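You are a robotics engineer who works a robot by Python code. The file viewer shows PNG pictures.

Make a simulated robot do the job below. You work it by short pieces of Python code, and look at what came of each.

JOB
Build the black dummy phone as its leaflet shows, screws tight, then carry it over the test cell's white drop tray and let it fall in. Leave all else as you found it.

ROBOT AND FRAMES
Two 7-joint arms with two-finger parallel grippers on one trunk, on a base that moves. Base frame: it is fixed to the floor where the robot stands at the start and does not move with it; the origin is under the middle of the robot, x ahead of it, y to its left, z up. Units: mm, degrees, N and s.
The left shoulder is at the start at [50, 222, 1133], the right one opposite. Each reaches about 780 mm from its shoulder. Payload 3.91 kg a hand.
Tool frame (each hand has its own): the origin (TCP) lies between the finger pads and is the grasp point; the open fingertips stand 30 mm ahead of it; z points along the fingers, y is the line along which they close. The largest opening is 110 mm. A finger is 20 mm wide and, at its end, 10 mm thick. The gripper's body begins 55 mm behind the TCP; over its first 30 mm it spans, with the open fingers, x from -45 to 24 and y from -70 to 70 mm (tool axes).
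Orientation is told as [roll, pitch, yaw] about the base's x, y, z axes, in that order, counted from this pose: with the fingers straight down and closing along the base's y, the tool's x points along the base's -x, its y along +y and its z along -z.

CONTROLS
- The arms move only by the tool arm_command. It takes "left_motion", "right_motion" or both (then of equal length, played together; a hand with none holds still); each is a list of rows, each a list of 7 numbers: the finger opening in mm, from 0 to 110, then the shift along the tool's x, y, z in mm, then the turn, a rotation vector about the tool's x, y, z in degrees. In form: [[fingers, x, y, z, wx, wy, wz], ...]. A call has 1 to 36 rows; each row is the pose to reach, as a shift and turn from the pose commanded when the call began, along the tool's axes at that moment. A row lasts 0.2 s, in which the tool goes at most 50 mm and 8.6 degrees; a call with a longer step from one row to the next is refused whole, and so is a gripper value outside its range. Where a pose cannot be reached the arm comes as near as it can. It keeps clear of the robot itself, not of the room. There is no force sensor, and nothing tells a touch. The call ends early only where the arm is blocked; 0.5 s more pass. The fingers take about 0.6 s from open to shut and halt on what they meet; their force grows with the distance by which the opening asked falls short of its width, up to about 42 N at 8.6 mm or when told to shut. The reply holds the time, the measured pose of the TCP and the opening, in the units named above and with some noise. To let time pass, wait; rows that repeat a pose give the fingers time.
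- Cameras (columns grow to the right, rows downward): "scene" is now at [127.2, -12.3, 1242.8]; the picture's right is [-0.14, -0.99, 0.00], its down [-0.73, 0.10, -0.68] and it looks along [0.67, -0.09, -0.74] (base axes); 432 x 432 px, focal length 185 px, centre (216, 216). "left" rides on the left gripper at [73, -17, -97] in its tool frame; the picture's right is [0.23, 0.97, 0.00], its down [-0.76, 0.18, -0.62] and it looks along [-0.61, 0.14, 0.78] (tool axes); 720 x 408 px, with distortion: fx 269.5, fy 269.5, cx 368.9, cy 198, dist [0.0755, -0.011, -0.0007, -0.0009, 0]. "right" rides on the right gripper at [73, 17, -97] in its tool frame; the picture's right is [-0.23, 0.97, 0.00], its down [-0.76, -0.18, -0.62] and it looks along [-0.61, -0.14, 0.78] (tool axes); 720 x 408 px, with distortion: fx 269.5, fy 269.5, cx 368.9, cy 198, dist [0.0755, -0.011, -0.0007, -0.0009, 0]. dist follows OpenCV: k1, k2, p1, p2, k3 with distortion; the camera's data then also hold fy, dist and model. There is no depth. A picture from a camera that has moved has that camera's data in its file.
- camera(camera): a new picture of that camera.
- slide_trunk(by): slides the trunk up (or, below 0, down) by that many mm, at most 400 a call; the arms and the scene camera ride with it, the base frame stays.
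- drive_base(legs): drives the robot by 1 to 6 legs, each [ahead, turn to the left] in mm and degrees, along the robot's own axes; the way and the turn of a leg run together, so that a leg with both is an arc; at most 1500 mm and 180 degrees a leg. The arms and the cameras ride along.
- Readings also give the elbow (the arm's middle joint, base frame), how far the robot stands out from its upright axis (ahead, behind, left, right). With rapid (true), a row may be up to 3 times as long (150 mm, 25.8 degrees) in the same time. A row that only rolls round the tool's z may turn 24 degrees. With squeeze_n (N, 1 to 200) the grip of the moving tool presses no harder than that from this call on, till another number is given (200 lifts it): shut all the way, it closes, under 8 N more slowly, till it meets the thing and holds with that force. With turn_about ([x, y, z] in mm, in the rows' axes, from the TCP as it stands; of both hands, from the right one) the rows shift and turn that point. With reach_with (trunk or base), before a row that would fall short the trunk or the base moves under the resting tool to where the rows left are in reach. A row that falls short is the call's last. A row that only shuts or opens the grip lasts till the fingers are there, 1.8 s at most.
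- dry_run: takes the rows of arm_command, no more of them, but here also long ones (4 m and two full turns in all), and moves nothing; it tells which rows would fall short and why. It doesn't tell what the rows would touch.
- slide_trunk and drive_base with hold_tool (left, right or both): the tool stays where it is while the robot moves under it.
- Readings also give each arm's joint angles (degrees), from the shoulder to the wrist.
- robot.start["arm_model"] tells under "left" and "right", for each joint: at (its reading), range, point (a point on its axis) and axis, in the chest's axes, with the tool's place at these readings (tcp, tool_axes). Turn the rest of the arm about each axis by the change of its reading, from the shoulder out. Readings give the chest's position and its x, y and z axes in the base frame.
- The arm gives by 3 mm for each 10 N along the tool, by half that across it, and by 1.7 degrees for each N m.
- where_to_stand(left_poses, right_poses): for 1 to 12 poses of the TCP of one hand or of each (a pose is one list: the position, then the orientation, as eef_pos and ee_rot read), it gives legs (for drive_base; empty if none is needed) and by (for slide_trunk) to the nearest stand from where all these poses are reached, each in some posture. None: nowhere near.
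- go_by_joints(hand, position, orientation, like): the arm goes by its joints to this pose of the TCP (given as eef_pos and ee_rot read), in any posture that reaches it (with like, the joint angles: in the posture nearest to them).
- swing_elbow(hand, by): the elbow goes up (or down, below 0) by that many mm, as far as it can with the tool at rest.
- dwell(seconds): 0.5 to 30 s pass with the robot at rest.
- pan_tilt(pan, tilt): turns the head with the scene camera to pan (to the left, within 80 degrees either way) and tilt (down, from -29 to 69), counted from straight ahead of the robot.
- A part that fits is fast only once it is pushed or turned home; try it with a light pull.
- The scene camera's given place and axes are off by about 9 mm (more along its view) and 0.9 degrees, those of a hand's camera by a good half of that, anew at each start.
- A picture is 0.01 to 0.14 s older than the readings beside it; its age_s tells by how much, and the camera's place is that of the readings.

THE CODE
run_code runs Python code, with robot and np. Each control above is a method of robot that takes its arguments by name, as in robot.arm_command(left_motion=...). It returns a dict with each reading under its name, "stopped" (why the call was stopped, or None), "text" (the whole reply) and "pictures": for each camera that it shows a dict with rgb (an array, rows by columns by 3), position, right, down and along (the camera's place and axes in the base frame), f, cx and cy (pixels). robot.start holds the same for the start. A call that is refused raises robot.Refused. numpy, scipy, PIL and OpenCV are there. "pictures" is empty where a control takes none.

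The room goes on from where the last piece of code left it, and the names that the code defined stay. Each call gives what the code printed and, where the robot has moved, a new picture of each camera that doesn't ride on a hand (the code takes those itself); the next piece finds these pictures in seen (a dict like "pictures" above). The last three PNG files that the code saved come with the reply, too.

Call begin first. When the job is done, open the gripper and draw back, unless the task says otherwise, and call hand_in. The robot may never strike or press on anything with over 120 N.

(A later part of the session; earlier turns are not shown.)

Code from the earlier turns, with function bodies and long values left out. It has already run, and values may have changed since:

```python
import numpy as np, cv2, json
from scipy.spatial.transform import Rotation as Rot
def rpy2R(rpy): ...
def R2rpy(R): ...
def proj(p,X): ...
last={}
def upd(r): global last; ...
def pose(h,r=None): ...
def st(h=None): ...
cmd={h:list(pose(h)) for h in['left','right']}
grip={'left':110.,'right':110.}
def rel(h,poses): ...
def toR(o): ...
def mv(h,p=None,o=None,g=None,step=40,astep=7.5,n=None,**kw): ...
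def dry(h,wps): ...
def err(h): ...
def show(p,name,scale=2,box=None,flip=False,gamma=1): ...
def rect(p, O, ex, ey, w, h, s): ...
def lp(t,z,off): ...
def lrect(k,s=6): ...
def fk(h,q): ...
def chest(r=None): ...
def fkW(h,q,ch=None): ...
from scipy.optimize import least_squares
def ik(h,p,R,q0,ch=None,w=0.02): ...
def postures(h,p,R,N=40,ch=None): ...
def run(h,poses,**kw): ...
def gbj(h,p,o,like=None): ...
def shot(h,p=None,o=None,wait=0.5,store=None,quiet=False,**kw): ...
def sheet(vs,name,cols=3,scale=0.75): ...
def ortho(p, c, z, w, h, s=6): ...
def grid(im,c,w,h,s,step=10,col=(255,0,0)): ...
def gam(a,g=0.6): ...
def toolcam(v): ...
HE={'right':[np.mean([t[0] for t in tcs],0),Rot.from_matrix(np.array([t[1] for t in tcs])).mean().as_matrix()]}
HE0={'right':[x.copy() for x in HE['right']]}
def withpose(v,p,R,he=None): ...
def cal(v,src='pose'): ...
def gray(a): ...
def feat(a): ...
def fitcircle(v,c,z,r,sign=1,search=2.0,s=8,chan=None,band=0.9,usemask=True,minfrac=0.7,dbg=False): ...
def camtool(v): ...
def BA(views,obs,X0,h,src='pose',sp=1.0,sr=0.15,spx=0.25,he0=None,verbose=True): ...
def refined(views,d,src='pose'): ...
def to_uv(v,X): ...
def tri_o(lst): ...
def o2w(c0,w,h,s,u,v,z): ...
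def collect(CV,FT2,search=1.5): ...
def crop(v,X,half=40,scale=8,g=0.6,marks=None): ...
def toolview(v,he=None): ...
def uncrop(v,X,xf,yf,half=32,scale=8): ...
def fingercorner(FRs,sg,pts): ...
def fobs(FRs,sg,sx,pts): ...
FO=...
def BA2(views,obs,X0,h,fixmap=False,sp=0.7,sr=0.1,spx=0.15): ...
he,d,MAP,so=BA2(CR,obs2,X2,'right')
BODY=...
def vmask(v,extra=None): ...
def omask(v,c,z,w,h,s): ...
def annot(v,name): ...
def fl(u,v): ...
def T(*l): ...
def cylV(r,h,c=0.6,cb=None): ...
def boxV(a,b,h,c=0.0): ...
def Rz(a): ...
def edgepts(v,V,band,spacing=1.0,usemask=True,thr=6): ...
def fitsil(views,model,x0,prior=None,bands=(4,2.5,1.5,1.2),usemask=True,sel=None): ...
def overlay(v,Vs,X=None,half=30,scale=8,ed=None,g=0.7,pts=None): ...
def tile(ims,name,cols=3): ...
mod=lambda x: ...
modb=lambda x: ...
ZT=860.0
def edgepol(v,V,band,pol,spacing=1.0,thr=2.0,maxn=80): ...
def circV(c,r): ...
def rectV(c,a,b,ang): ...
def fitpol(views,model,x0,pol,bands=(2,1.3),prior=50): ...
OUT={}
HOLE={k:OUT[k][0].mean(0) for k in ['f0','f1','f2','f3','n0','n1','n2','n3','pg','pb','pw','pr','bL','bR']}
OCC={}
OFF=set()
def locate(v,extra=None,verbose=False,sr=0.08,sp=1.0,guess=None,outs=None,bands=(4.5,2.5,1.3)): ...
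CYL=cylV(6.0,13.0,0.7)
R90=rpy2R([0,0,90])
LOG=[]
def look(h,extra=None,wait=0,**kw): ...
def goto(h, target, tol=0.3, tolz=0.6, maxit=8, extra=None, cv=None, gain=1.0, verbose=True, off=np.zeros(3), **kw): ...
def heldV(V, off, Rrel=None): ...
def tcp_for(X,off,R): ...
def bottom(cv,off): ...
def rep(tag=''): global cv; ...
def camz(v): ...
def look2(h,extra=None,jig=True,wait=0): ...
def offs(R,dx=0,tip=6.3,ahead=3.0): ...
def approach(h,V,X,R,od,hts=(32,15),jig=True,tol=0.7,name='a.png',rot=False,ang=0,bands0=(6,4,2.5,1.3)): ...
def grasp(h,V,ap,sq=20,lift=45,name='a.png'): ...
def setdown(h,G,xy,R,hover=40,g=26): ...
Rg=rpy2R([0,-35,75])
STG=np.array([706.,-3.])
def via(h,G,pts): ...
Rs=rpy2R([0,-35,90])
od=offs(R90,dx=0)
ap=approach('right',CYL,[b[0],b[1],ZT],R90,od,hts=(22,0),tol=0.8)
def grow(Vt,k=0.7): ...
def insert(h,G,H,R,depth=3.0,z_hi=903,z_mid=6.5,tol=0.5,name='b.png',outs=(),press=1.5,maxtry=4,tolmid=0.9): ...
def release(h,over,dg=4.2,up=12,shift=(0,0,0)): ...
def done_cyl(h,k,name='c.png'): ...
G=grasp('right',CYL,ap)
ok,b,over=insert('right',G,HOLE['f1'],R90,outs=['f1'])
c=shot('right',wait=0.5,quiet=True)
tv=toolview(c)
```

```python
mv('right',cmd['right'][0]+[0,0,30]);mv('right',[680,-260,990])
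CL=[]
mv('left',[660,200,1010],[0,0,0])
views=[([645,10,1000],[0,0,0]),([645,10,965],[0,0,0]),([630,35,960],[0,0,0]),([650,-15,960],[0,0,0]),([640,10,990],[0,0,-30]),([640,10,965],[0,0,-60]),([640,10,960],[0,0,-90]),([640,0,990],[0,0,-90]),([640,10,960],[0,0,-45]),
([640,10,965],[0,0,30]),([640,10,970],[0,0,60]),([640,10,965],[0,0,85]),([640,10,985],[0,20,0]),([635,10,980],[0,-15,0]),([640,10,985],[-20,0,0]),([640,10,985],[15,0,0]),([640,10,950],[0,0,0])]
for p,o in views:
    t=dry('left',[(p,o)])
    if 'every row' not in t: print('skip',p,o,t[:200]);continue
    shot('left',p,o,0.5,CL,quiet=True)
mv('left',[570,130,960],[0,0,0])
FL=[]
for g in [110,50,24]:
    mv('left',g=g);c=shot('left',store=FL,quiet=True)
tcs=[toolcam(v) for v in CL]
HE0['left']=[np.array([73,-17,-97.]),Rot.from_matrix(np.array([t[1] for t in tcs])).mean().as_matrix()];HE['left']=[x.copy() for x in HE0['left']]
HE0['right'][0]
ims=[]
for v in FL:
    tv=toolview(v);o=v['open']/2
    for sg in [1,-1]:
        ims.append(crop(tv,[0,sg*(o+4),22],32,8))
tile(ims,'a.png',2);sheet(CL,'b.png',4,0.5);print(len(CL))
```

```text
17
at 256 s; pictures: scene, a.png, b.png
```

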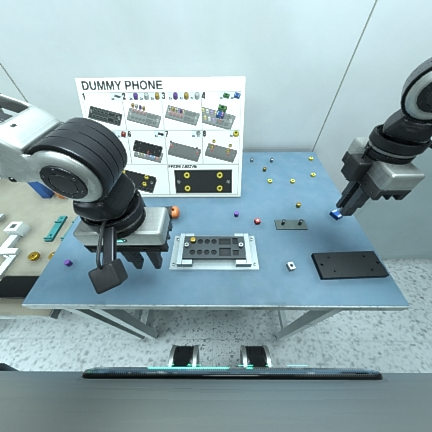

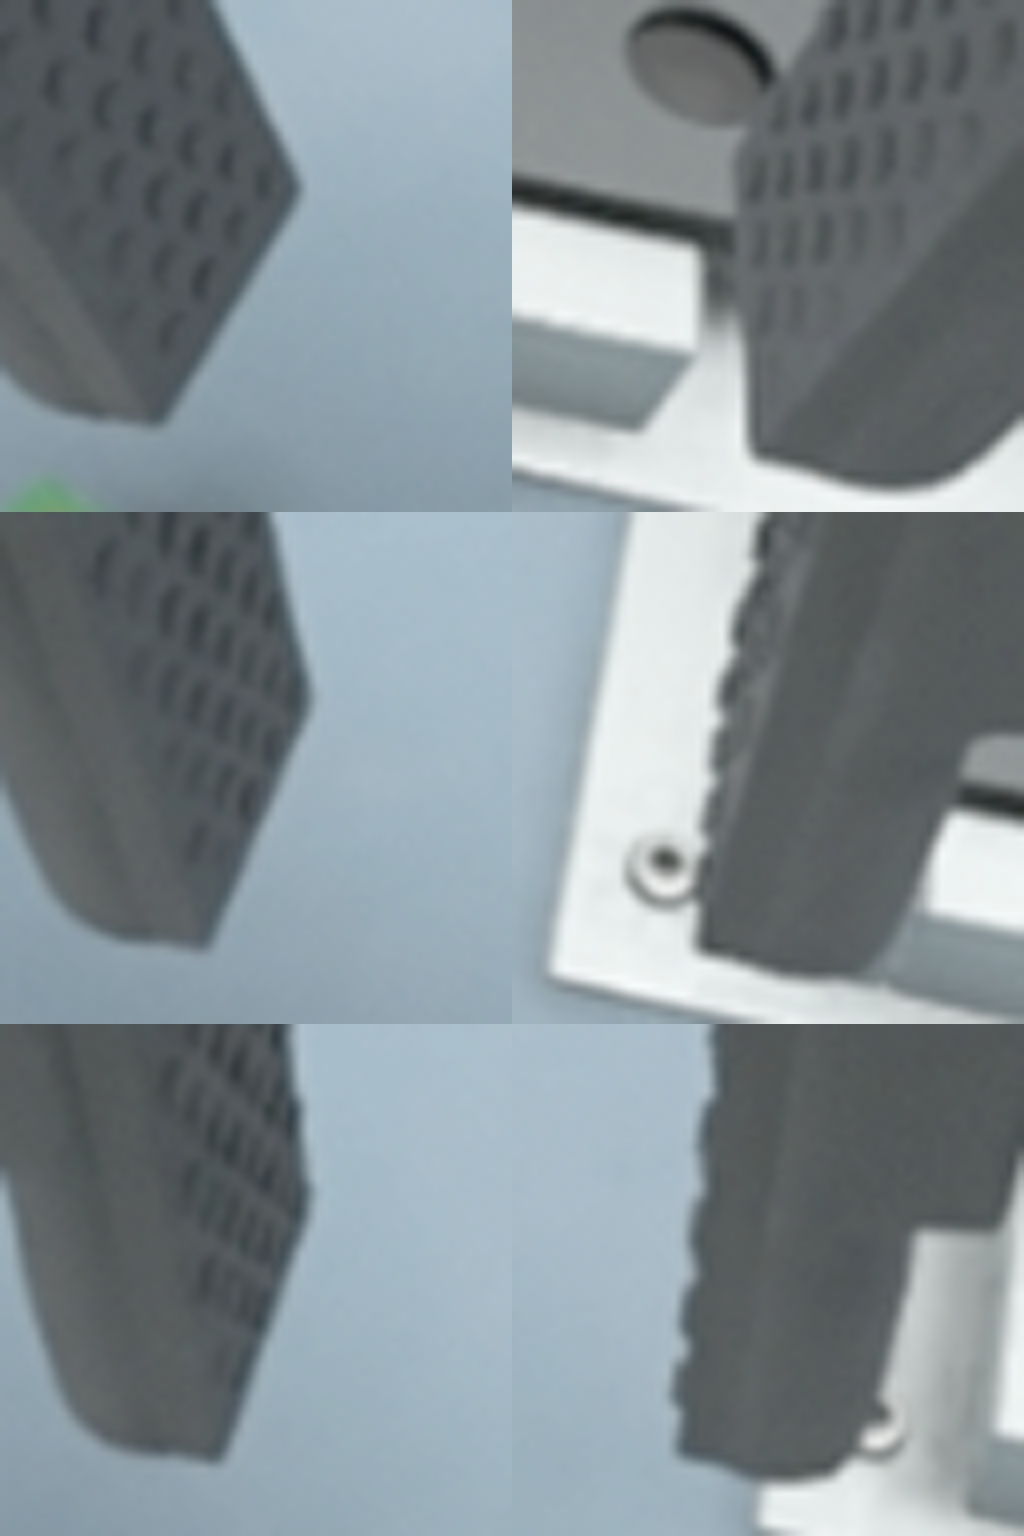

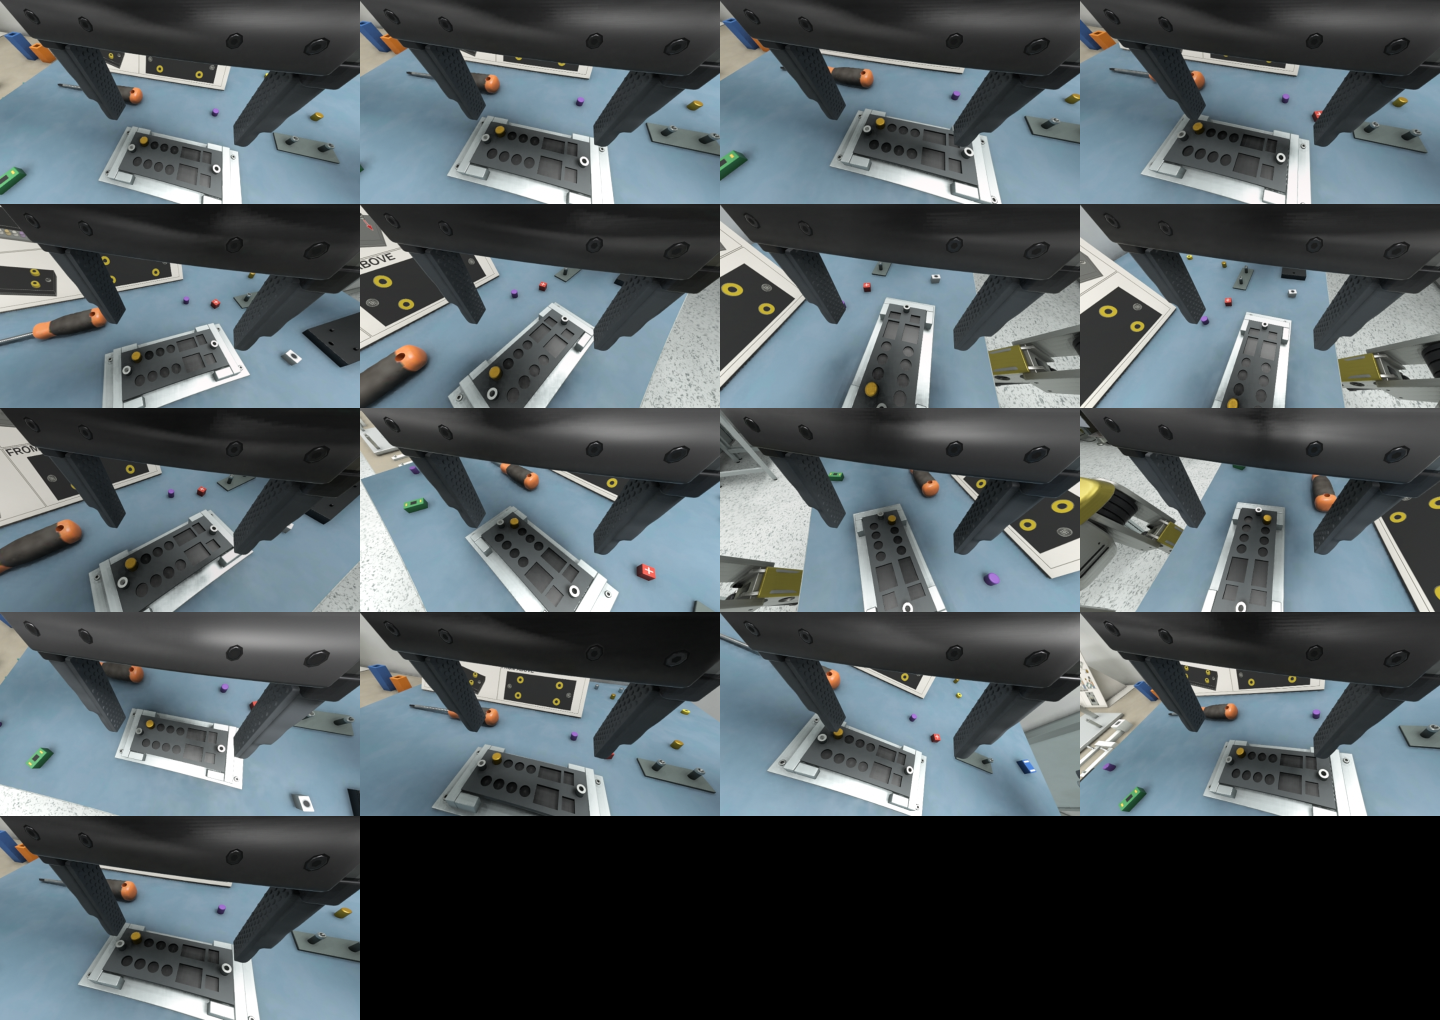

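```python
FO['left']=fobs(FL,1,1,[(161,427),(208,950-512),(222,1463-1024)])+fobs(FL,1,-1,[(303,188),(314,700-512),(313,1195-1024)])+fobs(FL,-1,1,[(753-512,459),(695-512,949-512),(677-512,1454-1024)])
BODY['left']=np.array([[0,0],[1440,0],[1440,210],[1400,300],[1355,360],[1290,360],[1190,305],[1085,292],[400,203],[250,200],[195,197],[150,165],[120,150],[10,15]])/2
so=least_squares(lambda x:np.concatenate([proj(toolview(v,[HE0['left'][0]+x,HE0['left'][1]]),[sx*9.6,sg*(v['open']/2+.76),29.8])[0]-uv for v,sg,sx,uv in FO['left']]),np.zeros(3));print(so.x,so.fun)
HE['left']=[HE0['left'][0]+so.x,HE0['left'][1].copy()]
LV=[]
for v in CL:
    cv=locate(v,sr=0.4,sp=2,bands=(6,4.5,2.5,1.3),verbose=True);LV.append(cv)
```

```text
[-6.08  0.31 12.19] [ 0.02  0.77 -0.03  0.36 -0.26  0.09 -0.07  0.61 -0.03  0.48 -0.05 -1.22  0.14 -0.33  0.06 -0.47  0.19 -0.18]
loc [ 643.14    7.05 1002.78] [ 0.62 -0.56 -0.15] vs meas [-2.03 -1.04 -0.32  0.62 -0.76  0.05] n 840 769 med 0.09 sd [0.22 0.18 0.06]
loc [643.79   8.43 969.07] [ 0.45 -0.42 -0.19] vs meas [-2.54 -1.38  0.27  0.45 -0.52  0.01] n 926 859 med 0.10 sd [0.13 0.12 0.04]
loc [629.53  33.08 962.55] [ 0.45 -0.33 -0.14] vs meas [-1.12 -1.26  1.95  0.45 -0.53  0.06] n 873 821 med 0.11 sd [0.11 0.1  0.06]
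loc [648.86 -17.8  961.62] [ 0.25 -0.33 -0.25] vs meas [-0.88 -0.44  0.42  0.24 -0.43 -0.05] n 941 883 med 0.10 sd [0.1  0.07 0.07]
loc [638.58   7.21 990.61] [  0.42  -0.39 -30.13] vs meas [-1.7  -1.04  0.81  0.26 -0.6  -0.03] n 840 793 med 0.08 sd [0.19 0.16 0.06]
loc [639.28   7.69 966.09] [  0.46  -0.48 -60.14] vs meas [-1.59 -0.15  0.69 -0.28 -0.47 -0.14] n 876 761 med 0.11 sd [0.13 0.11 0.07]
loc [639.73   9.27 959.69] [  0.32  -0.69 -90.02] vs meas [-0.92 -0.83  0.79 -0.49 -0.22 -0.22] n 631 468 med 0.16 sd [0.16 0.1  0.13]
loc [640.62   0.12 991.32] [  0.22  -0.99 -90.02] vs meas [-1.36  1.07  1.12 -0.89 -0.12 -0.22] n 532 401 med 0.14 sd [0.36 0.22 0.14]
loc [639.73   7.79 960.87] [  0.33  -0.48 -44.99] vs meas [-1.97 -1.22  0.97 -0.1  -0.43 -0.29] n 895 827 med 0.09 sd [0.12 0.1  0.06]
loc [640.22   7.78 965.15] [ 0.37 -0.52 29.71] vs meas [-1.7  -0.68 -0.05  0.53 -0.18 -0.08] n 881 813 med 0.11 sd [0.13 0.09 0.06]
loc [640.81   7.12 970.07] [ 0.71 -0.59 59.76] vs meas [-0.32 -0.6   0.27  0.63  0.11 -0.14] n 776 708 med 0.12 sd [0.16 0.12 0.09]
loc [640.47   7.65 965.45] [ 0.47 -0.4  85.05] vs meas [-0.27 -1.1   0.25  0.63  0.32 -0.15] n 781 723 med 0.10 sd [0.13 0.1  0.09]
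loc [638.81   7.31 985.53] [ 0.91 19.2   0.04] vs meas [-1.21 -1.92 -0.07  0.95 -0.6  -0.29] n 728 622 med 0.11 sd [0.24 0.17 0.07]
loc [634.75   7.84 981.08] [  0.23 -15.6   -0.2 ] vs meas [-0.84 -0.65 -0.62  0.31 -0.6  -0.01] n 948 886 med 0.12 sd [0.1  0.1  0.04]
loc [638.76   6.86 985.65] [-19.73  -0.76   0.01] vs meas [-1.35 -1.01  0.85  0.47 -0.56  0.01] n 900 840 med 0.09 sd [0.18 0.14 0.05]
loc [638.69   6.73 986.18] [15.25 -0.75 -0.23] vs meas [-1.41 -1.46 -0.92  0.35 -0.45 -0.03] n 878 818 med 0.10 sd [0.15 0.13 0.06]
loc [640.69   6.3  950.13] [ 0.18 -0.73 -0.13] vs meas [-1.56  0.4  -0.27  0.38 -0.53 -0.23] n 938 888 med 0.10 sd [0.09 0.07 0.04]
at 256 s; pictures: none, as the robot has not moved
```

```python
obsL=[(i,k,proj(cv,MAP[k])[0]) for i,cv in enumerate(LV) for k in ['f1','f3','n0','n3','bL','bR'] if i not in (6,7)]
he,dL,_,so=BA2(CL,obsL,MAP,'left',fixmap=True);HE['left']=he
for v in CL[:8]: locate(v,verbose=True)
```

```text
px rms 0.028349627989034426 he [ 67.96 -17.28 -84.39] [-0.36 -0.42  0.16  9.72  0.82] sd [0.31 0.31 0.29 0.11 0.12 0.1 ] dpos std [0.46 0.42 0.58] drot std [0.03 0.01 0.07] finger res [ 0.06  0.1   0.13  0.05 -0.06 -0.07 -0.2   0.14  0.04  0.37  0.09 -1.17 -0.05  0.3  -0.   -0.22  0.15 -0.09]
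bias [-1.02 -0.47  0.15 -0.03 -0.06  0.05]
loc [ 643.56    7.39 1002.62] [ 0.23 -0.11 -0.  ] vs meas [-1.6  -0.69 -0.48  0.23 -0.31  0.2 ] n 840 774 med 0.09 sd [0.23 0.2  0.06]
loc [644.22   8.7  968.89] [ 0.09  0.04 -0.02] vs meas [-2.1  -1.11  0.09  0.09 -0.06  0.18] n 931 864 med 0.10 sd [0.12 0.1  0.04]
loc [629.98  33.36 962.37] [0.08 0.15 0.01] vs meas [-0.67 -0.97  1.77  0.08 -0.05  0.21] n 878 832 med 0.11 sd [0.1  0.1  0.06]
loc [649.23 -17.58 961.41] [-0.08  0.08 -0.08] vs meas [-0.51 -0.23  0.21 -0.08 -0.02  0.12] n 939 880 med 0.10 sd [0.08 0.07 0.07]
loc [639.1    7.38 990.42] [ -0.     0.03 -29.99] vs meas [-1.18 -0.88  0.62  0.1  -0.02  0.11] n 841 795 med 0.09 sd [0.13 0.17 0.06]
loc [639.54   7.5  965.91] [  0.2   -0.11 -59.99] vs meas [-1.33 -0.33  0.51 -0.1  -0.05  0.01] n 876 762 med 0.11 sd [0.11 0.11 0.07]
loc [639.85   8.9  959.52] [  0.07  -0.27 -89.9 ] vs meas [-0.8  -1.2   0.62 -0.07  0.03 -0.1 ] n 631 468 med 0.16 sd [0.11 0.09 0.12]
loc [640.48  -0.24 991.14] [  0.08  -0.57 -89.83] vs meas [-1.49  0.7   0.94 -0.47  0.02 -0.03] n 531 393 med 0.14 sd [0.16 0.21 0.14]
at 256 s; pictures: none, as the robot has not moved
```

```python
mv('left',[640,220,1000],[0,-20,-60],g=110)
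mv('right',[640,-30,1000],R90)
Xp=np.array([640,-30,1000-33.])
SS=[]
for o in [[0,-50,-90],[0,-45,-50]]:
    R=toR(o);p=Xp-R@np.array([10,0,75]);print(p,dry('left',[(p,o)]))
    c=shot('left',p,o);c['other']=pose('right');SS.append(c)
ims=[]
for c in SS:
    cv=cal(c);p,R=c['other']
    fb=[np.array([[x,sg*(5.3+y),z] for x in(-9.6,9.6) for y in(0.76,10.5) for z in(14,29.8)])@R.T+p for sg in(1,-1)]
    ims.append(overlay(cv,[G['Vt']@R.T+p]+fb,half=38,scale=10))
tile(ims,'a.png',2)
```

```text
[ 640.     21.03 1022.87] every row is in reach
True err [ 0.8  -3.47  1.63] [0.1 0.  0.2] [101.5, 50.5, -104.0, 129.0, 109.4, -33.3, -22.1]
[ 610.46    5.21 1027.1 ] left hand would fall short: row 3 (row 3: joint 4 at its end (1 is at the shoulder); short by 11.0 mm and 13.0 degrees; the last pose is in reach with the trunk moved by -100.0 mm; with reach_with the robot looks for a place from which the rows are in reach)
STOPPED/SHORT None [10.65  2.25 -0.2 ]
False err [ 0.   0.  -0.3] [-0.03  0.06  0.03] [107.8, 44.0, -105.9, 143.8, 57.6, -43.3, 55.1]
at 264 s; pictures: scene, a.png
```

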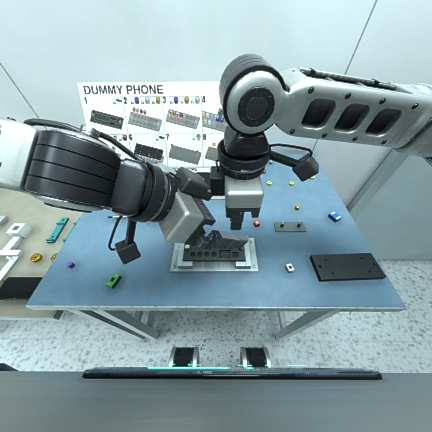

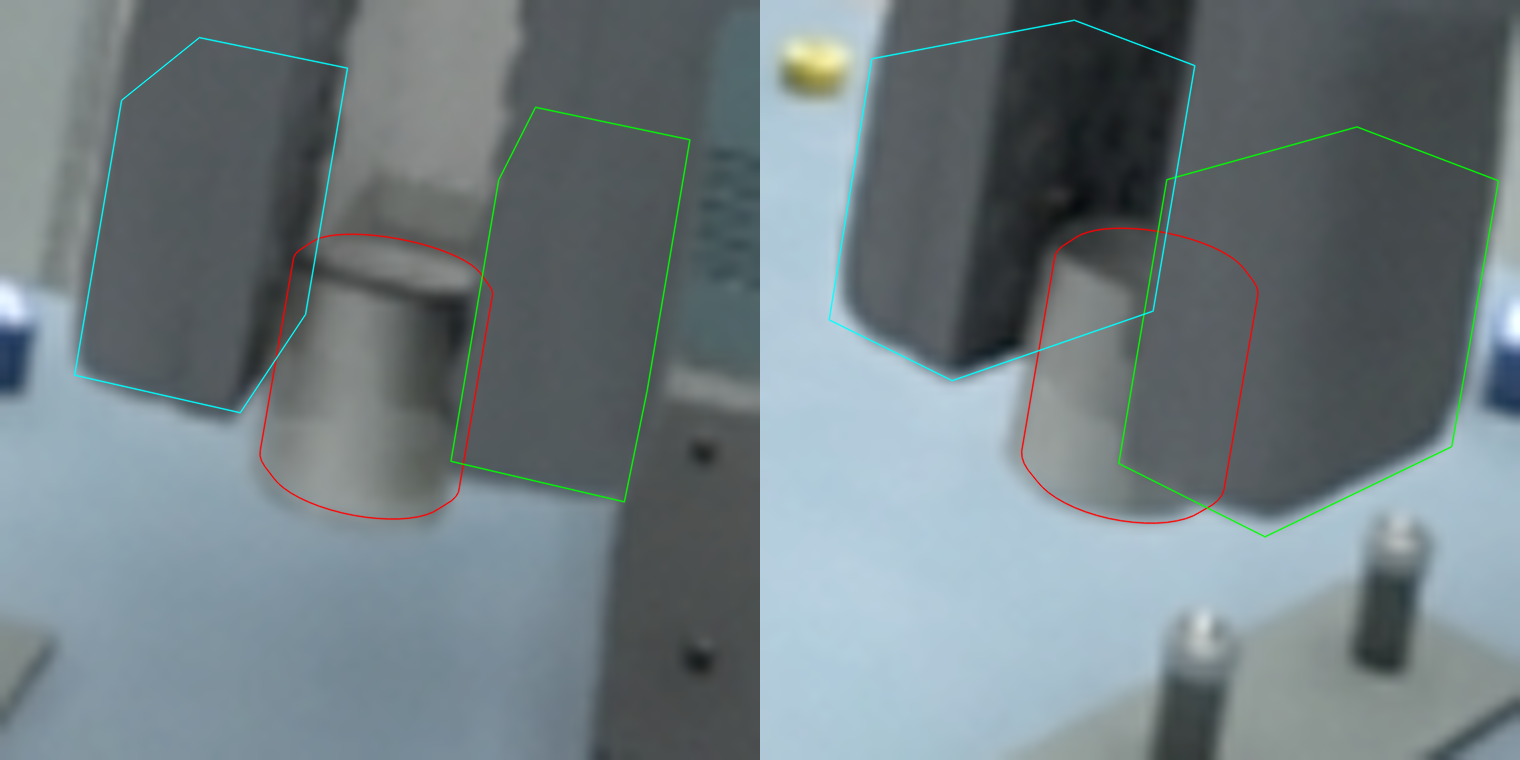

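```python
mv('left',[640,150,1040],[0,-45,-80]);mv('left',[640,300,1030],[0,0,-45])
def insert(h,G,H,R,depth=3.0,z_hi=903,z_mid=6.5,tol=0.6,name='b.png',outs=(),press=1.2,maxit=30,tolmid=0.9,dith=0.55,skip=False,zin=-1.0,locargs={}):
    off=G['off'];ex=[grow(G['Vt'])];H=np.array(H,float)
    if not skip:
        mv(h,[H[0],H[1],z_hi]-R@off,R,step=25)
        cv,e=goto(h,H+[0,0,z_mid],tol=tolmid,tolz=1,extra=ex,off=off,verbose=False,maxit=5,**locargs);print('mid',e,cv['inl'],cv['nf'],R2rpy(cv['tool'][1]))
        assert cv['inl']>100
    else: cv=None
    cv,e=goto(h,H+[0,0,2.0],tol=tol,tolz=0.9,extra=ex,off=off,cv=cv,maxit=4,verbose=False,**locargs);print('low',e,cv['inl'])
    zs=[l[1][2]-l[2][2] for l in LOG[-3:]];zb=np.mean(zs)   # cmd minus true, free air
    ok=False;b=bottom(cv,off)-H;over=0;nc=0
    ring=[(0,0)]*2+[(np.cos(a)*r,np.sin(a)*r) for r in (dith,dith*1.7,dith*2.3) for a in np.arange(0,6.28,1.257)+r*3 for _ in (0,1)]
    for k in range(maxit):
        if b[2]<zin: lat=-0.3*b[:2]*0;dz=-1.2
        else:
            tgt=np.array(ring[min(nc,len(ring)-1)]);lat=np.clip((tgt-b[:2])*0.7,-.8,.8)
            dz=-1.1 if over<1.0 else (0.6 if over>2.2 else 0)
            if over>0.7: nc+=1
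        mv(h,cmd[h][0]+[lat[0],lat[1],dz]);cv=look(h,ex,**locargs);b=bottom(cv,off)-H;over=cv['tool'][0][2]+zb-cmd[h][0][2]
        print('   b',b,'over %.1f'%over,cv['inl'])
        if b[2]<-depth+0.7 and over>press: ok=True;break
        if over>4: break
    p,Rt=cv['tool']
    if name: tile([overlay(cv,[G['Vt']@Rt.T+p]+[OUT[k][0] for k in outs],half=50,scale=7)],name,1)
    return ok,b,over
def shiftG(G,d):
    G['off']=G['off']+d;G['Vt']=G['Vt']+d
shiftG(G,np.array([-0.95,0.15,0]))
ok,b,over=insert('right',G,HOLE['f1'],R90,outs=['f1']);print(ok)
if ok: release('right',over);done_cyl('right','f1')
```

```text
mid [ 0.45 -0.55  0.66] 489 516 [ 0.05  0.07 89.9 ]
low [ 0.47  0.37 -0.36] 470
   b [ 0.48 -0.4   0.84] over -0.2 476
   b [ 0.4  -0.37 -0.41] over -0.3 478
   b [-0.1  -0.19 -0.71] over 0.5 481
   b [-0.18 -0.17 -0.79] over 1.5 472
   b [-0.16 -0.19 -0.84] over 1.4 475
   b [-0.13 -0.24 -0.8 ] over 1.5 476
   b [-0.14 -0.23 -0.86] over 1.4 472
   b [-0.13 -0.28 -0.85] over 1.4 473
   b [-0.15 -0.26 -0.9 ] over 1.4 474
   b [-0.14 -0.25 -0.89] over 1.4 477
   b [-0.15 -0.16 -0.9 ] over 1.4 479
   b [-0.13 -0.21 -0.82] over 1.4 468
   b [-0.13 -0.21 -0.82] over 1.4 471
   b [-0.12 -0.21 -0.83] over 1.4 476
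   b [-0.14 -0.19 -0.91] over 1.4 476
   b [-0.07 -0.14 -1.09] over 1.2 476
   b [ 0.11  0.24 -3.48] over -0.0 473
   b [ 0.08  0.36 -3.61] over 1.1 480
   b [ 0.09  0.45 -3.62] over 2.2 471
True
open 14.9
loc [652.29  46.11 948.83] [ 0.21 -0.11 89.87] vs meas [ 0.83 -0.99 -0.17  0.01  0.01 -0.03] n 475 439 med 0.09 sd [0.09 0.08 0.1 ]
at 281 s; pictures: scene, b.png, c.png
```

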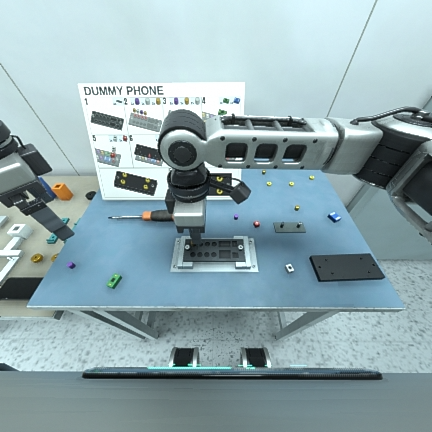

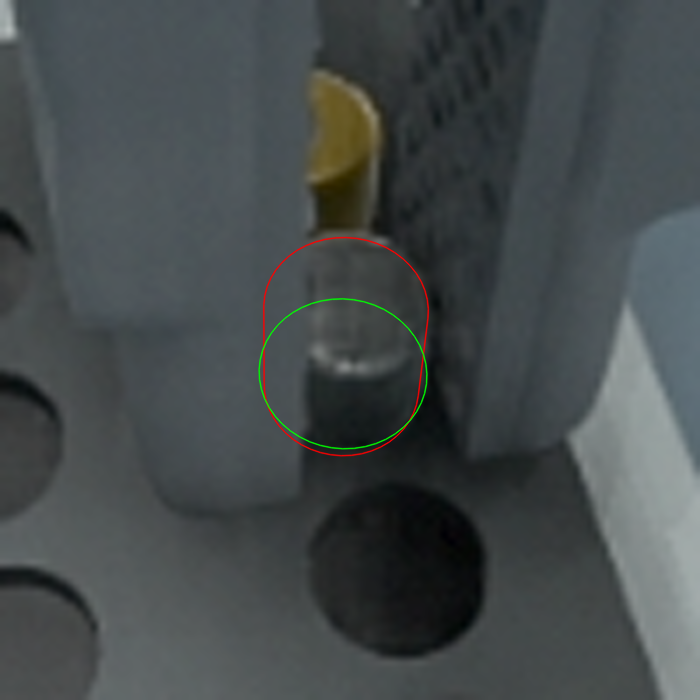

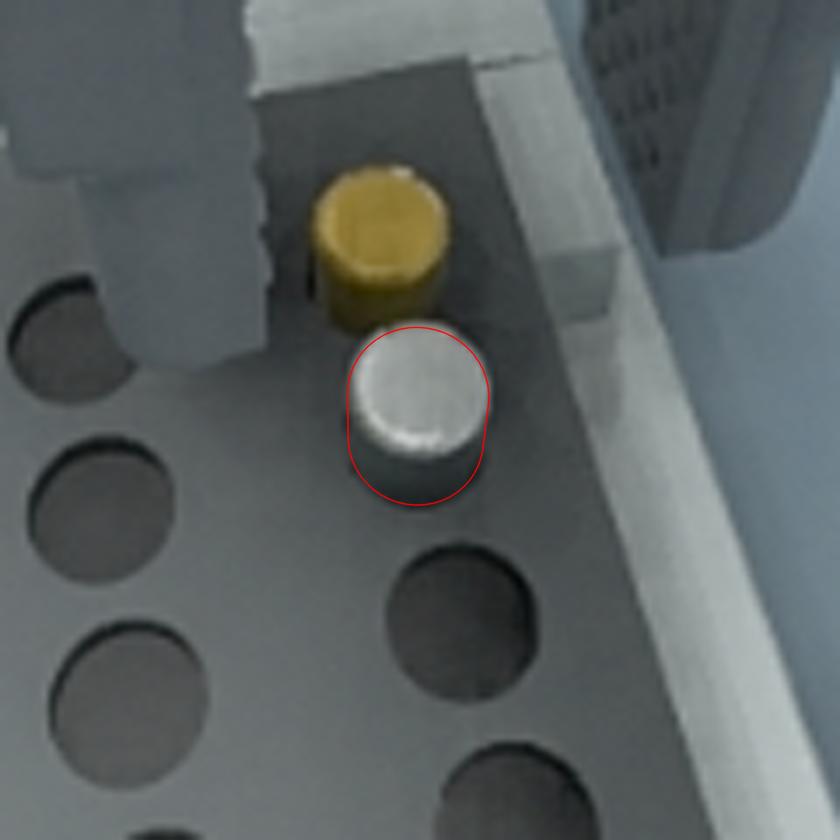

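```python
def heldfit(c,Vt,side=1):
    tv=toolview(c);tv['mask']=np.ones((408,720),np.uint8)
    o=c['open']/2;m=tv['mask']
    for sg in(1,-1):
        b=[[x,sg*(o+y),z] for x in(-9.8,9.8) for y in(0.3,11) for z in(0,29.8)]
        cv2.fillConvexPoly(m,np.round(cv2.convexHull(proj(tv,b).astype(np.float32))).astype(np.int32),0)
    x,inf=fitsil([tv],lambda x:Vt+[x[0],0,0],[0.],prior=[2],bands=(3,2,1.3),sel=lambda v,E,n:side*n[:,1]>0.8)
    return x[0],inf
for sd in (1,-1):
    x,inf=heldfit(G['c'],G['Vt'],sd);print(x-0.95,inf['n'],inf['inl'])
def grasp(h,V,ap,sq=20,lift=45,name='a.png',fit=True):
    cv=ap['cv'];p,R=cv['tool'];off=R.T@(ap['X']-p);print('off before closing',off)
    mv(h,g=0,squeeze_n=sq);upd(robot.dwell(seconds=0.5));off[1]=0.2 if h=='right' else 0
    Rrel=R.T@Rz(ap['a']);Vt=V@Rrel.T+off
    mv(h,cmd[h][0]+[0,0,lift],step=15);c=shot(h,wait=0,quiet=True);print('opening',c['open'])
    G=dict(off=off,Vt=Vt,Rrel=Rrel,R=cmd[h][1].copy(),c=c);ed=None
    if fit:
        x,inf=heldfit(c,Vt,1);x2,inf2=heldfit(c,Vt,-1);print('held shift top',x,inf['inl'],inf['n'],'bottom',x2,inf2['inl'],inf2['n']);ed=(np.r_[inf['ed'][0][0],inf2['ed'][0][0]],)
        G['shift']=(x,x2)
    ims=ap['ims'][-1:]+[overlay(toolview(c),Vt,half=27,scale=10,ed=ed)]
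    if name: tile(ims,name,2)
    return G
mv('right',[735,-55,945],R90,g=28)
od=offs(R90,dx=-3)
ap=approach('right',CYL,[747.7,-49.6,ZT],R90,od,hts=(22,0),tol=0.7,name=None)
G=grasp('right',CYL,ap)
```

```text
-0.7441699485837312 8 8
-2.1592537821926396 5 4
 dz 22 part [747.21 -50.21] e [0.41 0.41 0.54] pts 61 74 75 jig 487
 dz 0 part [746.97 -50.19] e [-0.33 -1.05  0.8 ] pts 64 74 85 jig 326
 dz 0 part [746.96 -50.2 ] e [-0.44  0.07 -0.06] pts 73 78 83 jig 327
off before closing [-3.07  0.44 36.36]
opening 10.7
held shift top 0.2503949094460373 9 9 bottom -0.038114710427651285 9 9
at 287 s; pictures: scene, a.png
```

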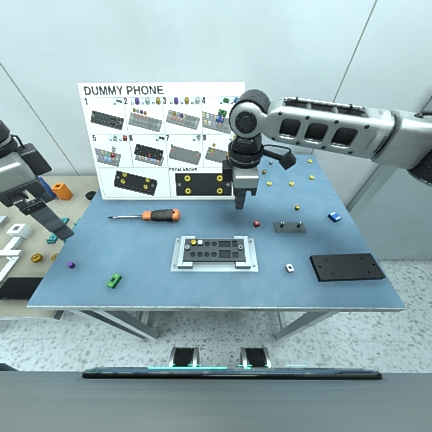

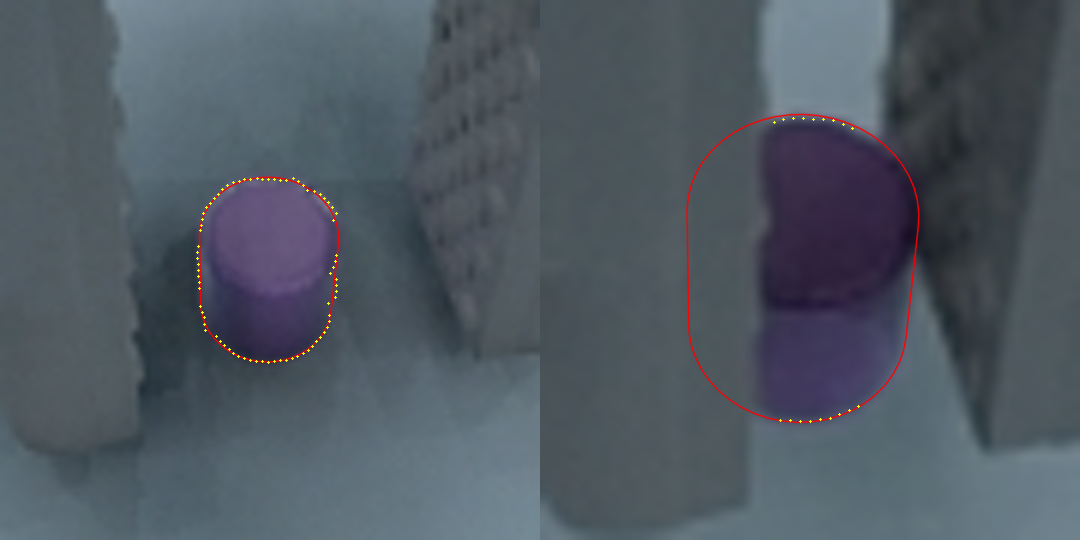

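```python
def wiggle(h,r,N=10,turns=1):
    p0,R=cmd[h][0].copy(),cmd[h][1]
    poses=[(p0+[r*np.cos(a),r*np.sin(a),0],R,grip[h]) for a in np.arange(N*turns+1)*2*np.pi/N]+[(p0,R,grip[h])]
    run(h,poses)
def insert(h,G,H,R,depth=3.0,z_hi=903,z_mid=6.5,tol=0.6,name='b.png',outs=(),press=1.2,maxit=14,tolmid=0.9,skip=False,zin=-1.3,locargs={},wmax=2.0):
    off=G['off'];ex=[grow(G['Vt'])];H=np.array(H,float)
    if not skip:
        mv(h,[H[0],H[1],z_hi]-R@off,R,step=25)
        cv,e=goto(h,H+[0,0,z_mid],tol=tolmid,tolz=1,extra=ex,off=off,verbose=False,maxit=5,**locargs);print('mid',e,cv['inl'],cv['nf'],R2rpy(cv['tool'][1]))
        assert cv['inl']>100
    else: cv=None
    cv,e=goto(h,H+[0,0,2.0],tol=tol,tolz=0.9,extra=ex,off=off,cv=cv,maxit=4,verbose=False,**locargs);print('low',e,cv['inl'])
    zs=[l[1][2]-l[2][2] for l in LOG[-3:]];zb=np.mean(zs)
    ok=False;b=bottom(cv,off)-H;over=0;nc=0
    for k in range(maxit):
        if b[2]<zin: mv(h,cmd[h][0]+[0,0,-1.2 if over<2.5 else 0]);tag='in'
        elif over>1.0 and nc>=1: 
            wr=min(0.9+0.3*nc,wmax);wiggle(h,wr);nc+=1;tag='wiggle %.1f'%wr
        else:
            lat=np.clip(-b[:2]*(0.7 if over<1 else 1.2),-1,1);dz=-1.1 if over<1.0 else 0
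            if over>1.0: nc+=1
            mv(h,cmd[h][0]+[lat[0],lat[1],dz]);tag=''
        cv=look(h,ex,**locargs);b=bottom(cv,off)-H;over=cv['tool'][0][2]+zb-cmd[h][0][2]
        print('   b',b,'over %.1f'%over,cv['inl'],tag)
        if b[2]<-depth+0.6 and over>press: ok=True;break
        if over>4: break
    p,Rt=cv['tool']
    if name: tile([overlay(cv,[G['Vt']@Rt.T+p]+[OUT[k][0] for k in outs],half=50,scale=7)],name,1)
    return ok,b,over
shiftG(G,np.array([0.1,0,0]))
ok,b,over=insert('right',G,HOLE['f2'],R90,outs=['f2']);print(ok)
if ok: release('right',over);done_cyl('right','f2')
```

```text
mid [ 0.47  0.3  -0.25] 465 502 [ 0.11 -0.1  89.86]
low [ 0.49  0.15 -0.36] 454
   b [-0.48 -0.25  1.46] over 0.4 457 
   b [-0.39 -0.18 -0.03] over 0.0 450 
   b [ 0.47 -0.29 -1.13] over 0.0 468 
   b [-0.35  0.14 -2.22] over 0.0 438 
   b [-0.45  0.12 -2.76] over 0.7 449 in
   b [-0.46  0.12 -2.79] over 1.9 449 in
True
open 14.8
loc [650.29  21.17 952.9 ] [ 0.21 -0.42 89.95] vs meas [-0.14 -1.14 -0.2   0.32  0.01  0.05] n 404 384 med 0.07 sd [0.1  0.21 0.09]
at 297 s; pictures: scene, b.png, c.png
```

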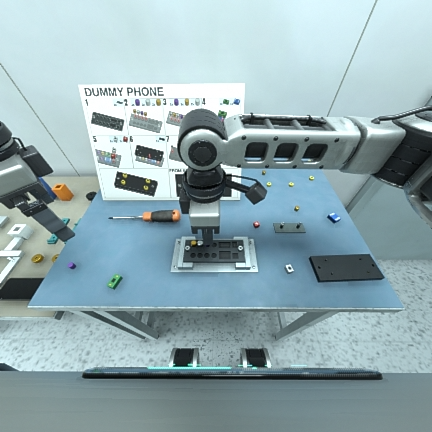

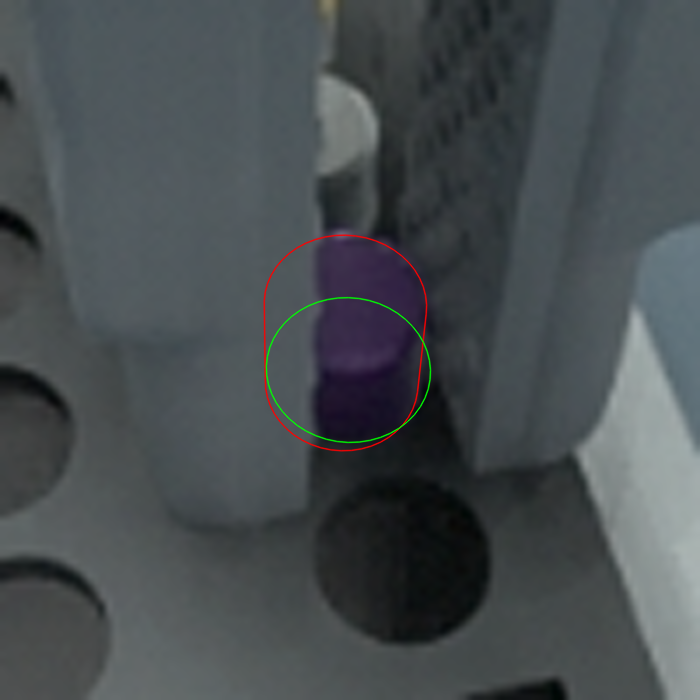

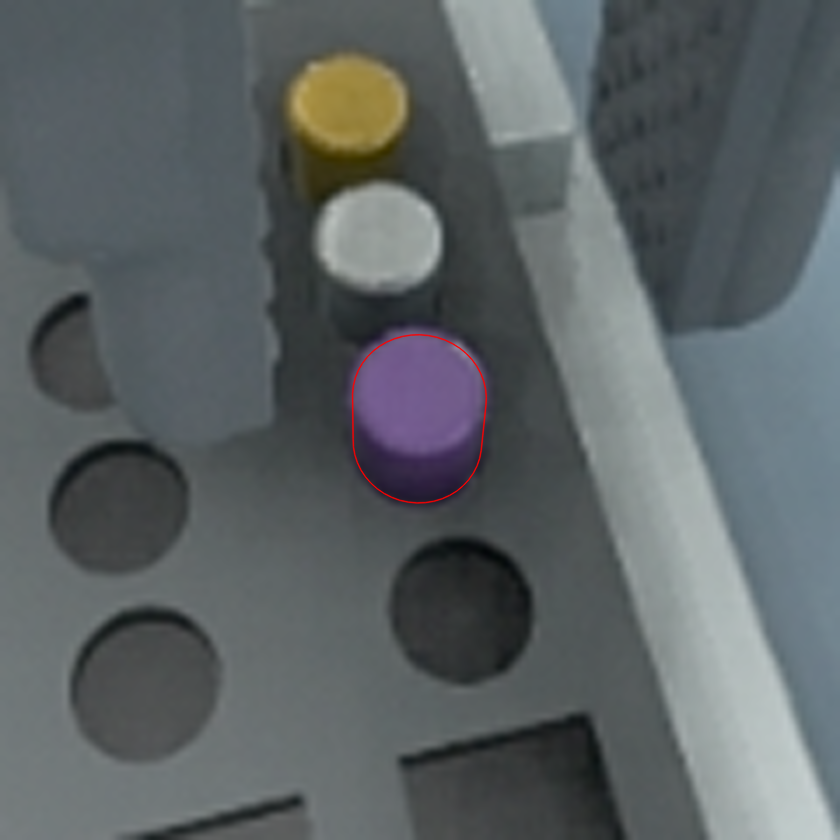

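```python
mv('right',[760,-220,950],R90,g=28)
od=offs(R90,dx=-3)
ap=approach('right',CYL,[779,-228.6,ZT],R90,od,hts=(22,0),tol=0.8,name=None,jig=False)
G=grasp('right',CYL,ap)
```

```text
dz 22 part [ 779.86 -227.73] e [-0.13 -0.08 -0.7 ] pts 48 72 73 jig 0
 dz 0 part [ 779.52 -227.37] e [0.18 0.89 0.03] pts 65 81 83 jig 0
 dz 0 part [ 779.59 -227.04] e [ 0.07 -0.96  1.21] pts 62 83 85 jig 0
 dz 0 part [ 780.28 -226.69] e [-0.04  0.15 -0.83] pts 63 81 83 jig 0
off before closing [-3.15  0.04 37.13]
opening 10.8
held shift top 0.2254961163660661 9 9 bottom -0.1146176349020312 9 9
at 305 s; pictures: scene, a.png
```

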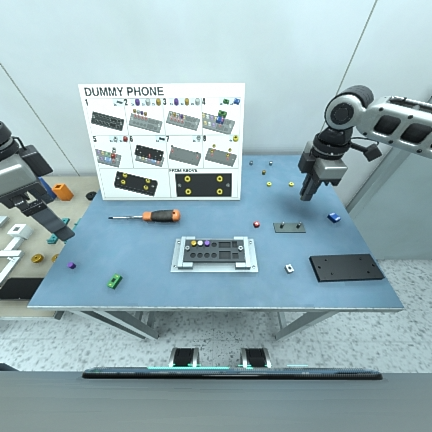

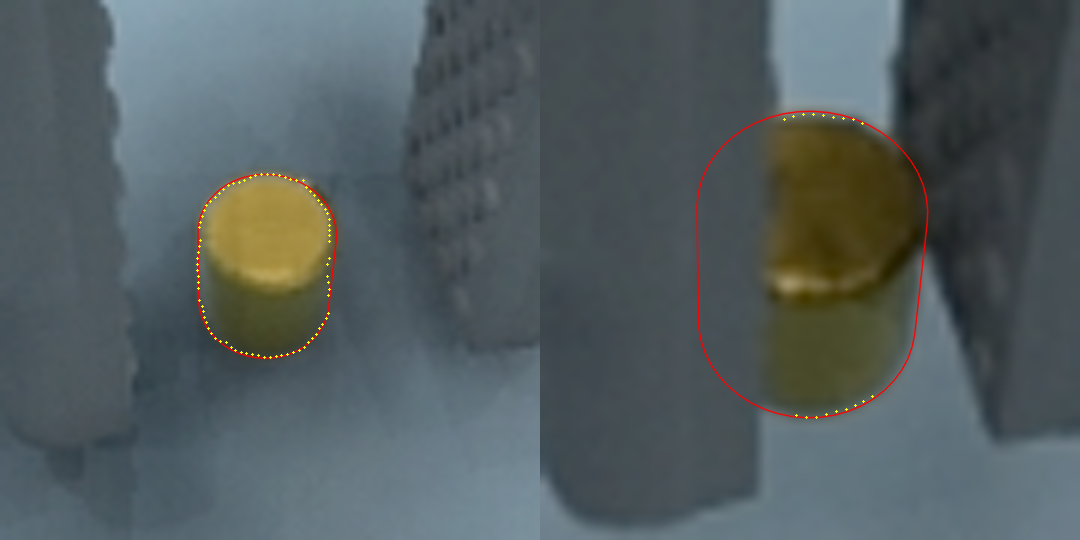

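```python
mv('right',[700,-100,945],R90)
ok,b,over=insert('right',G,HOLE['f3'],R90,outs=['f3']);print(ok)
if ok: release('right',over);done_cyl('right','f3')
```

```text
mid [ 0.63 -0.01  0.5 ] 500 546 [ 0.09 -0.08 89.92]
low [-0.27 -0.23 -0.02] 495
   b [ 0.21 -0.7   0.88] over -0.2 495 
   b [-0.18 -0.7   0.27] over 0.3 476 
   b [-0.64 -0.07 -0.99] over 0.1 476 
   b [-0.59 -0.08 -1.89] over 0.3 459 
   b [-0.61 -0.04 -2.81] over 0.6 466 in
   b [-0.62 -0.01 -2.88] over 1.8 464 in
True
open 14.5
loc [649.08   7.37 952.8 ] [-0.09  0.   89.88] vs meas [-0.17 -0.67 -0.1   0.2   0.01 -0.02] n 413 377 med 0.09 sd [0.09 0.15 0.1 ]
at 316 s; pictures: scene, b.png, c.png
```

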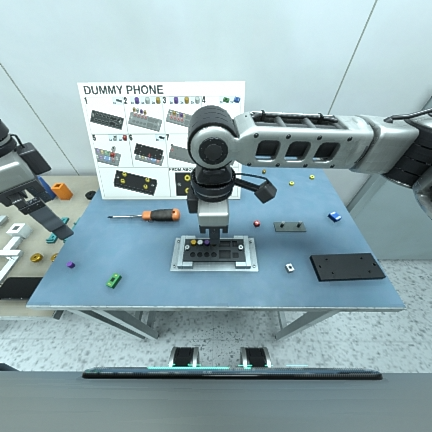

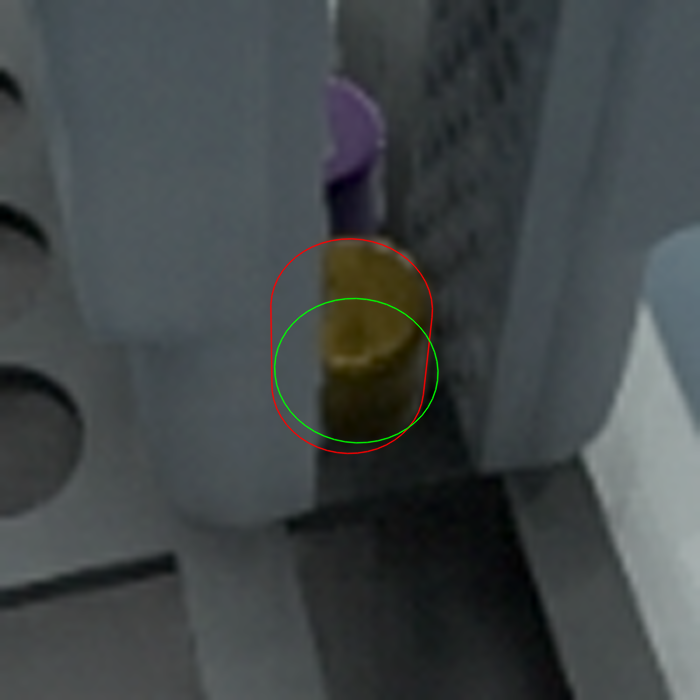

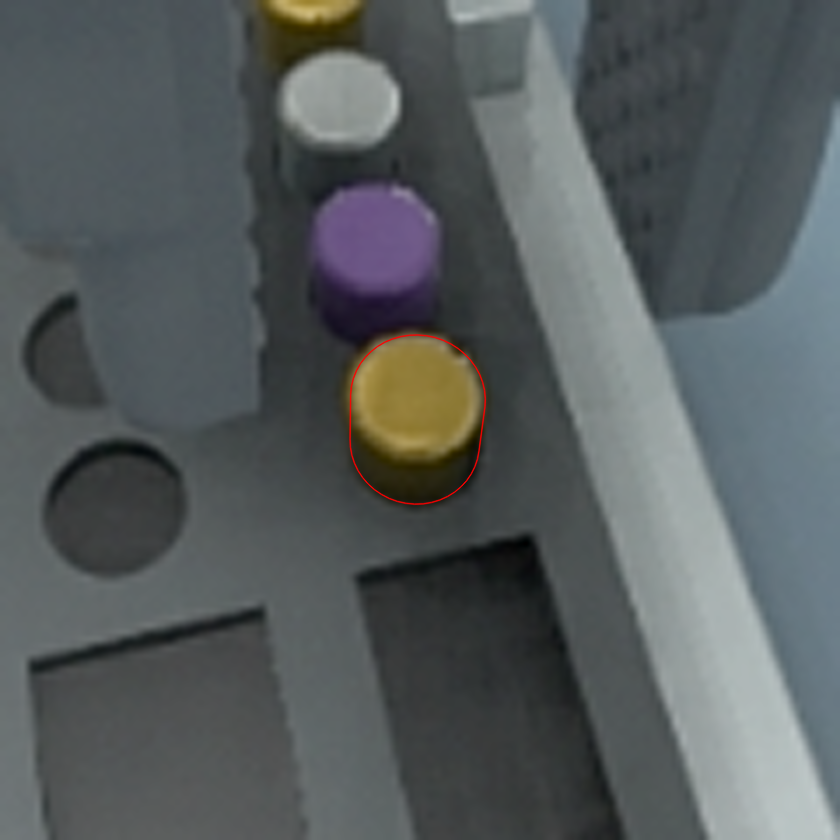

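```python
mv('right',[720,-140,965],None,g=28)
Rg=rpy2R([0,-28,12]);od=offs(Rg,tip=3.5,ahead=3.0)
Xg=np.array([1004,-197,860.5])
wp=[([860,-210,960],[0,-28,12]),(Xg+[0,0,35]-Rg@od,Rg),(Xg-Rg@od,Rg)]
t=dry('right',wp);print(t);assert 'every row' in t
mv('right',*wp[0])
ap=approach('right',CYL,Xg,Rg,od,hts=(35,14,0),jig=False,tol=1.2,name='b.png')
G=grasp('right',CYL,ap,lift=40,fit=False)
```

```text
every row is in reach
 dz 35 part [1004.55 -196.68] e [ 1.1   1.07 -1.19] pts 35 52 88 jig 0
 dz 14 part [1005.32 -196.19] e [0.89 0.31 0.39] pts 70 86 90 jig 0
 dz 0 part [1004.65 -196.38] e [ 0.01 -0.54 -0.21] pts 53 87 93 jig 0
off before closing [ 8.79 -0.53 34.64]
opening 10.4
at 326 s; pictures: scene, b.png, a.png
```

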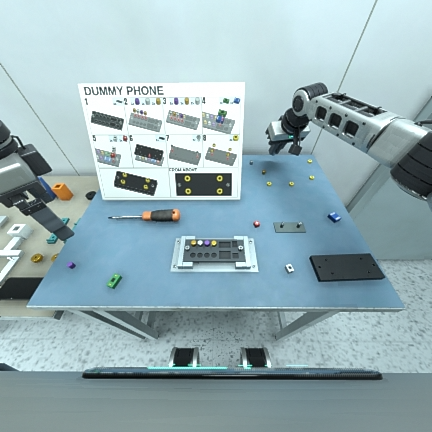

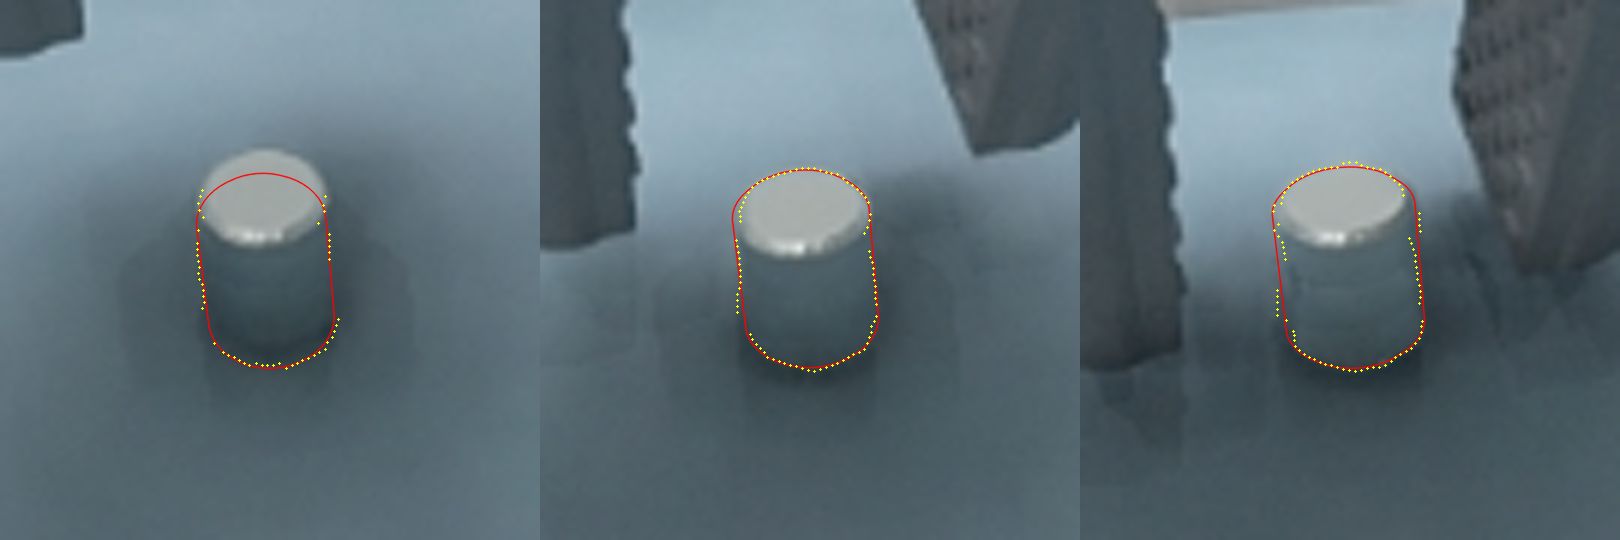

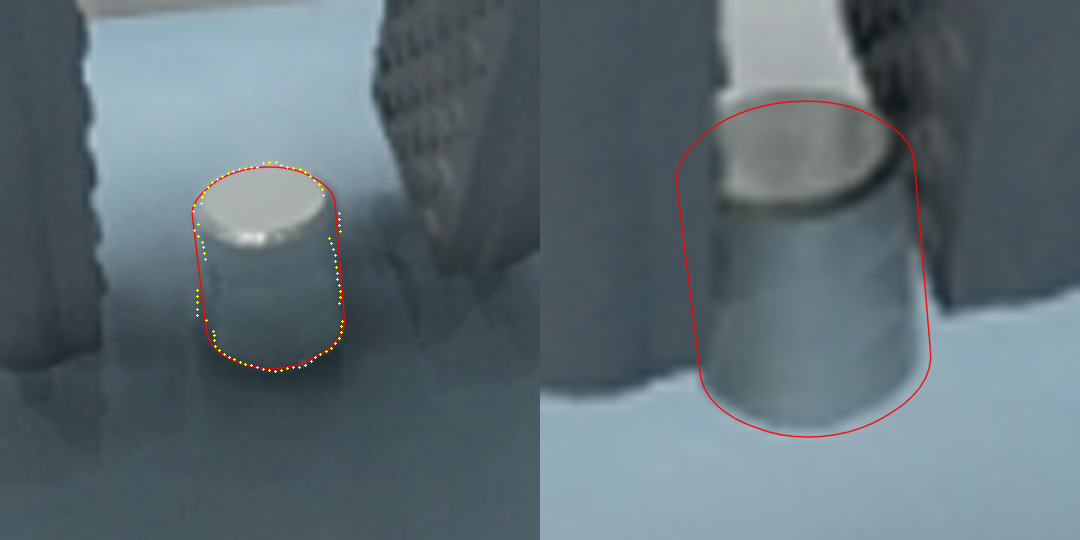

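```python
def ferry(G,tilt,dx,V=CYL,first=[860,-210,915]):
    Rs=rpy2R([0,-tilt,90])
    via('right',G,[(first,G['R']),([740,-140,920],Rs)])
    b=setdown('right',G,STG,Rs,hover=50)
    mv('right',[b[0],b[1]-20,940],R90)
    od=offs(R90,dx=dx)
    ap=approach('right',V,[b[0],b[1],ZT],R90,od,hts=(22,0),tol=0.7,name=None)
    return ap
ap=ferry(G,28,-4.6)
G=grasp('right',CYL,ap)
```

```text
set down at [706.81  -3.07 860.68]
 dz 22 part [706.88  -2.68] e [-1.61  1.04 -0.18] pts 63 70 73 jig 622
 dz 0 part [706.9   -2.68] e [ 0.05  0.63 -0.36] pts 70 78 83 jig 559
off before closing [-5.23 -0.05 36.66]
opening 10.8
held shift top -0.2389000772175483 7 10 bottom -0.2191887276805979 2 2
at 341 s; pictures: scene, a.png
```

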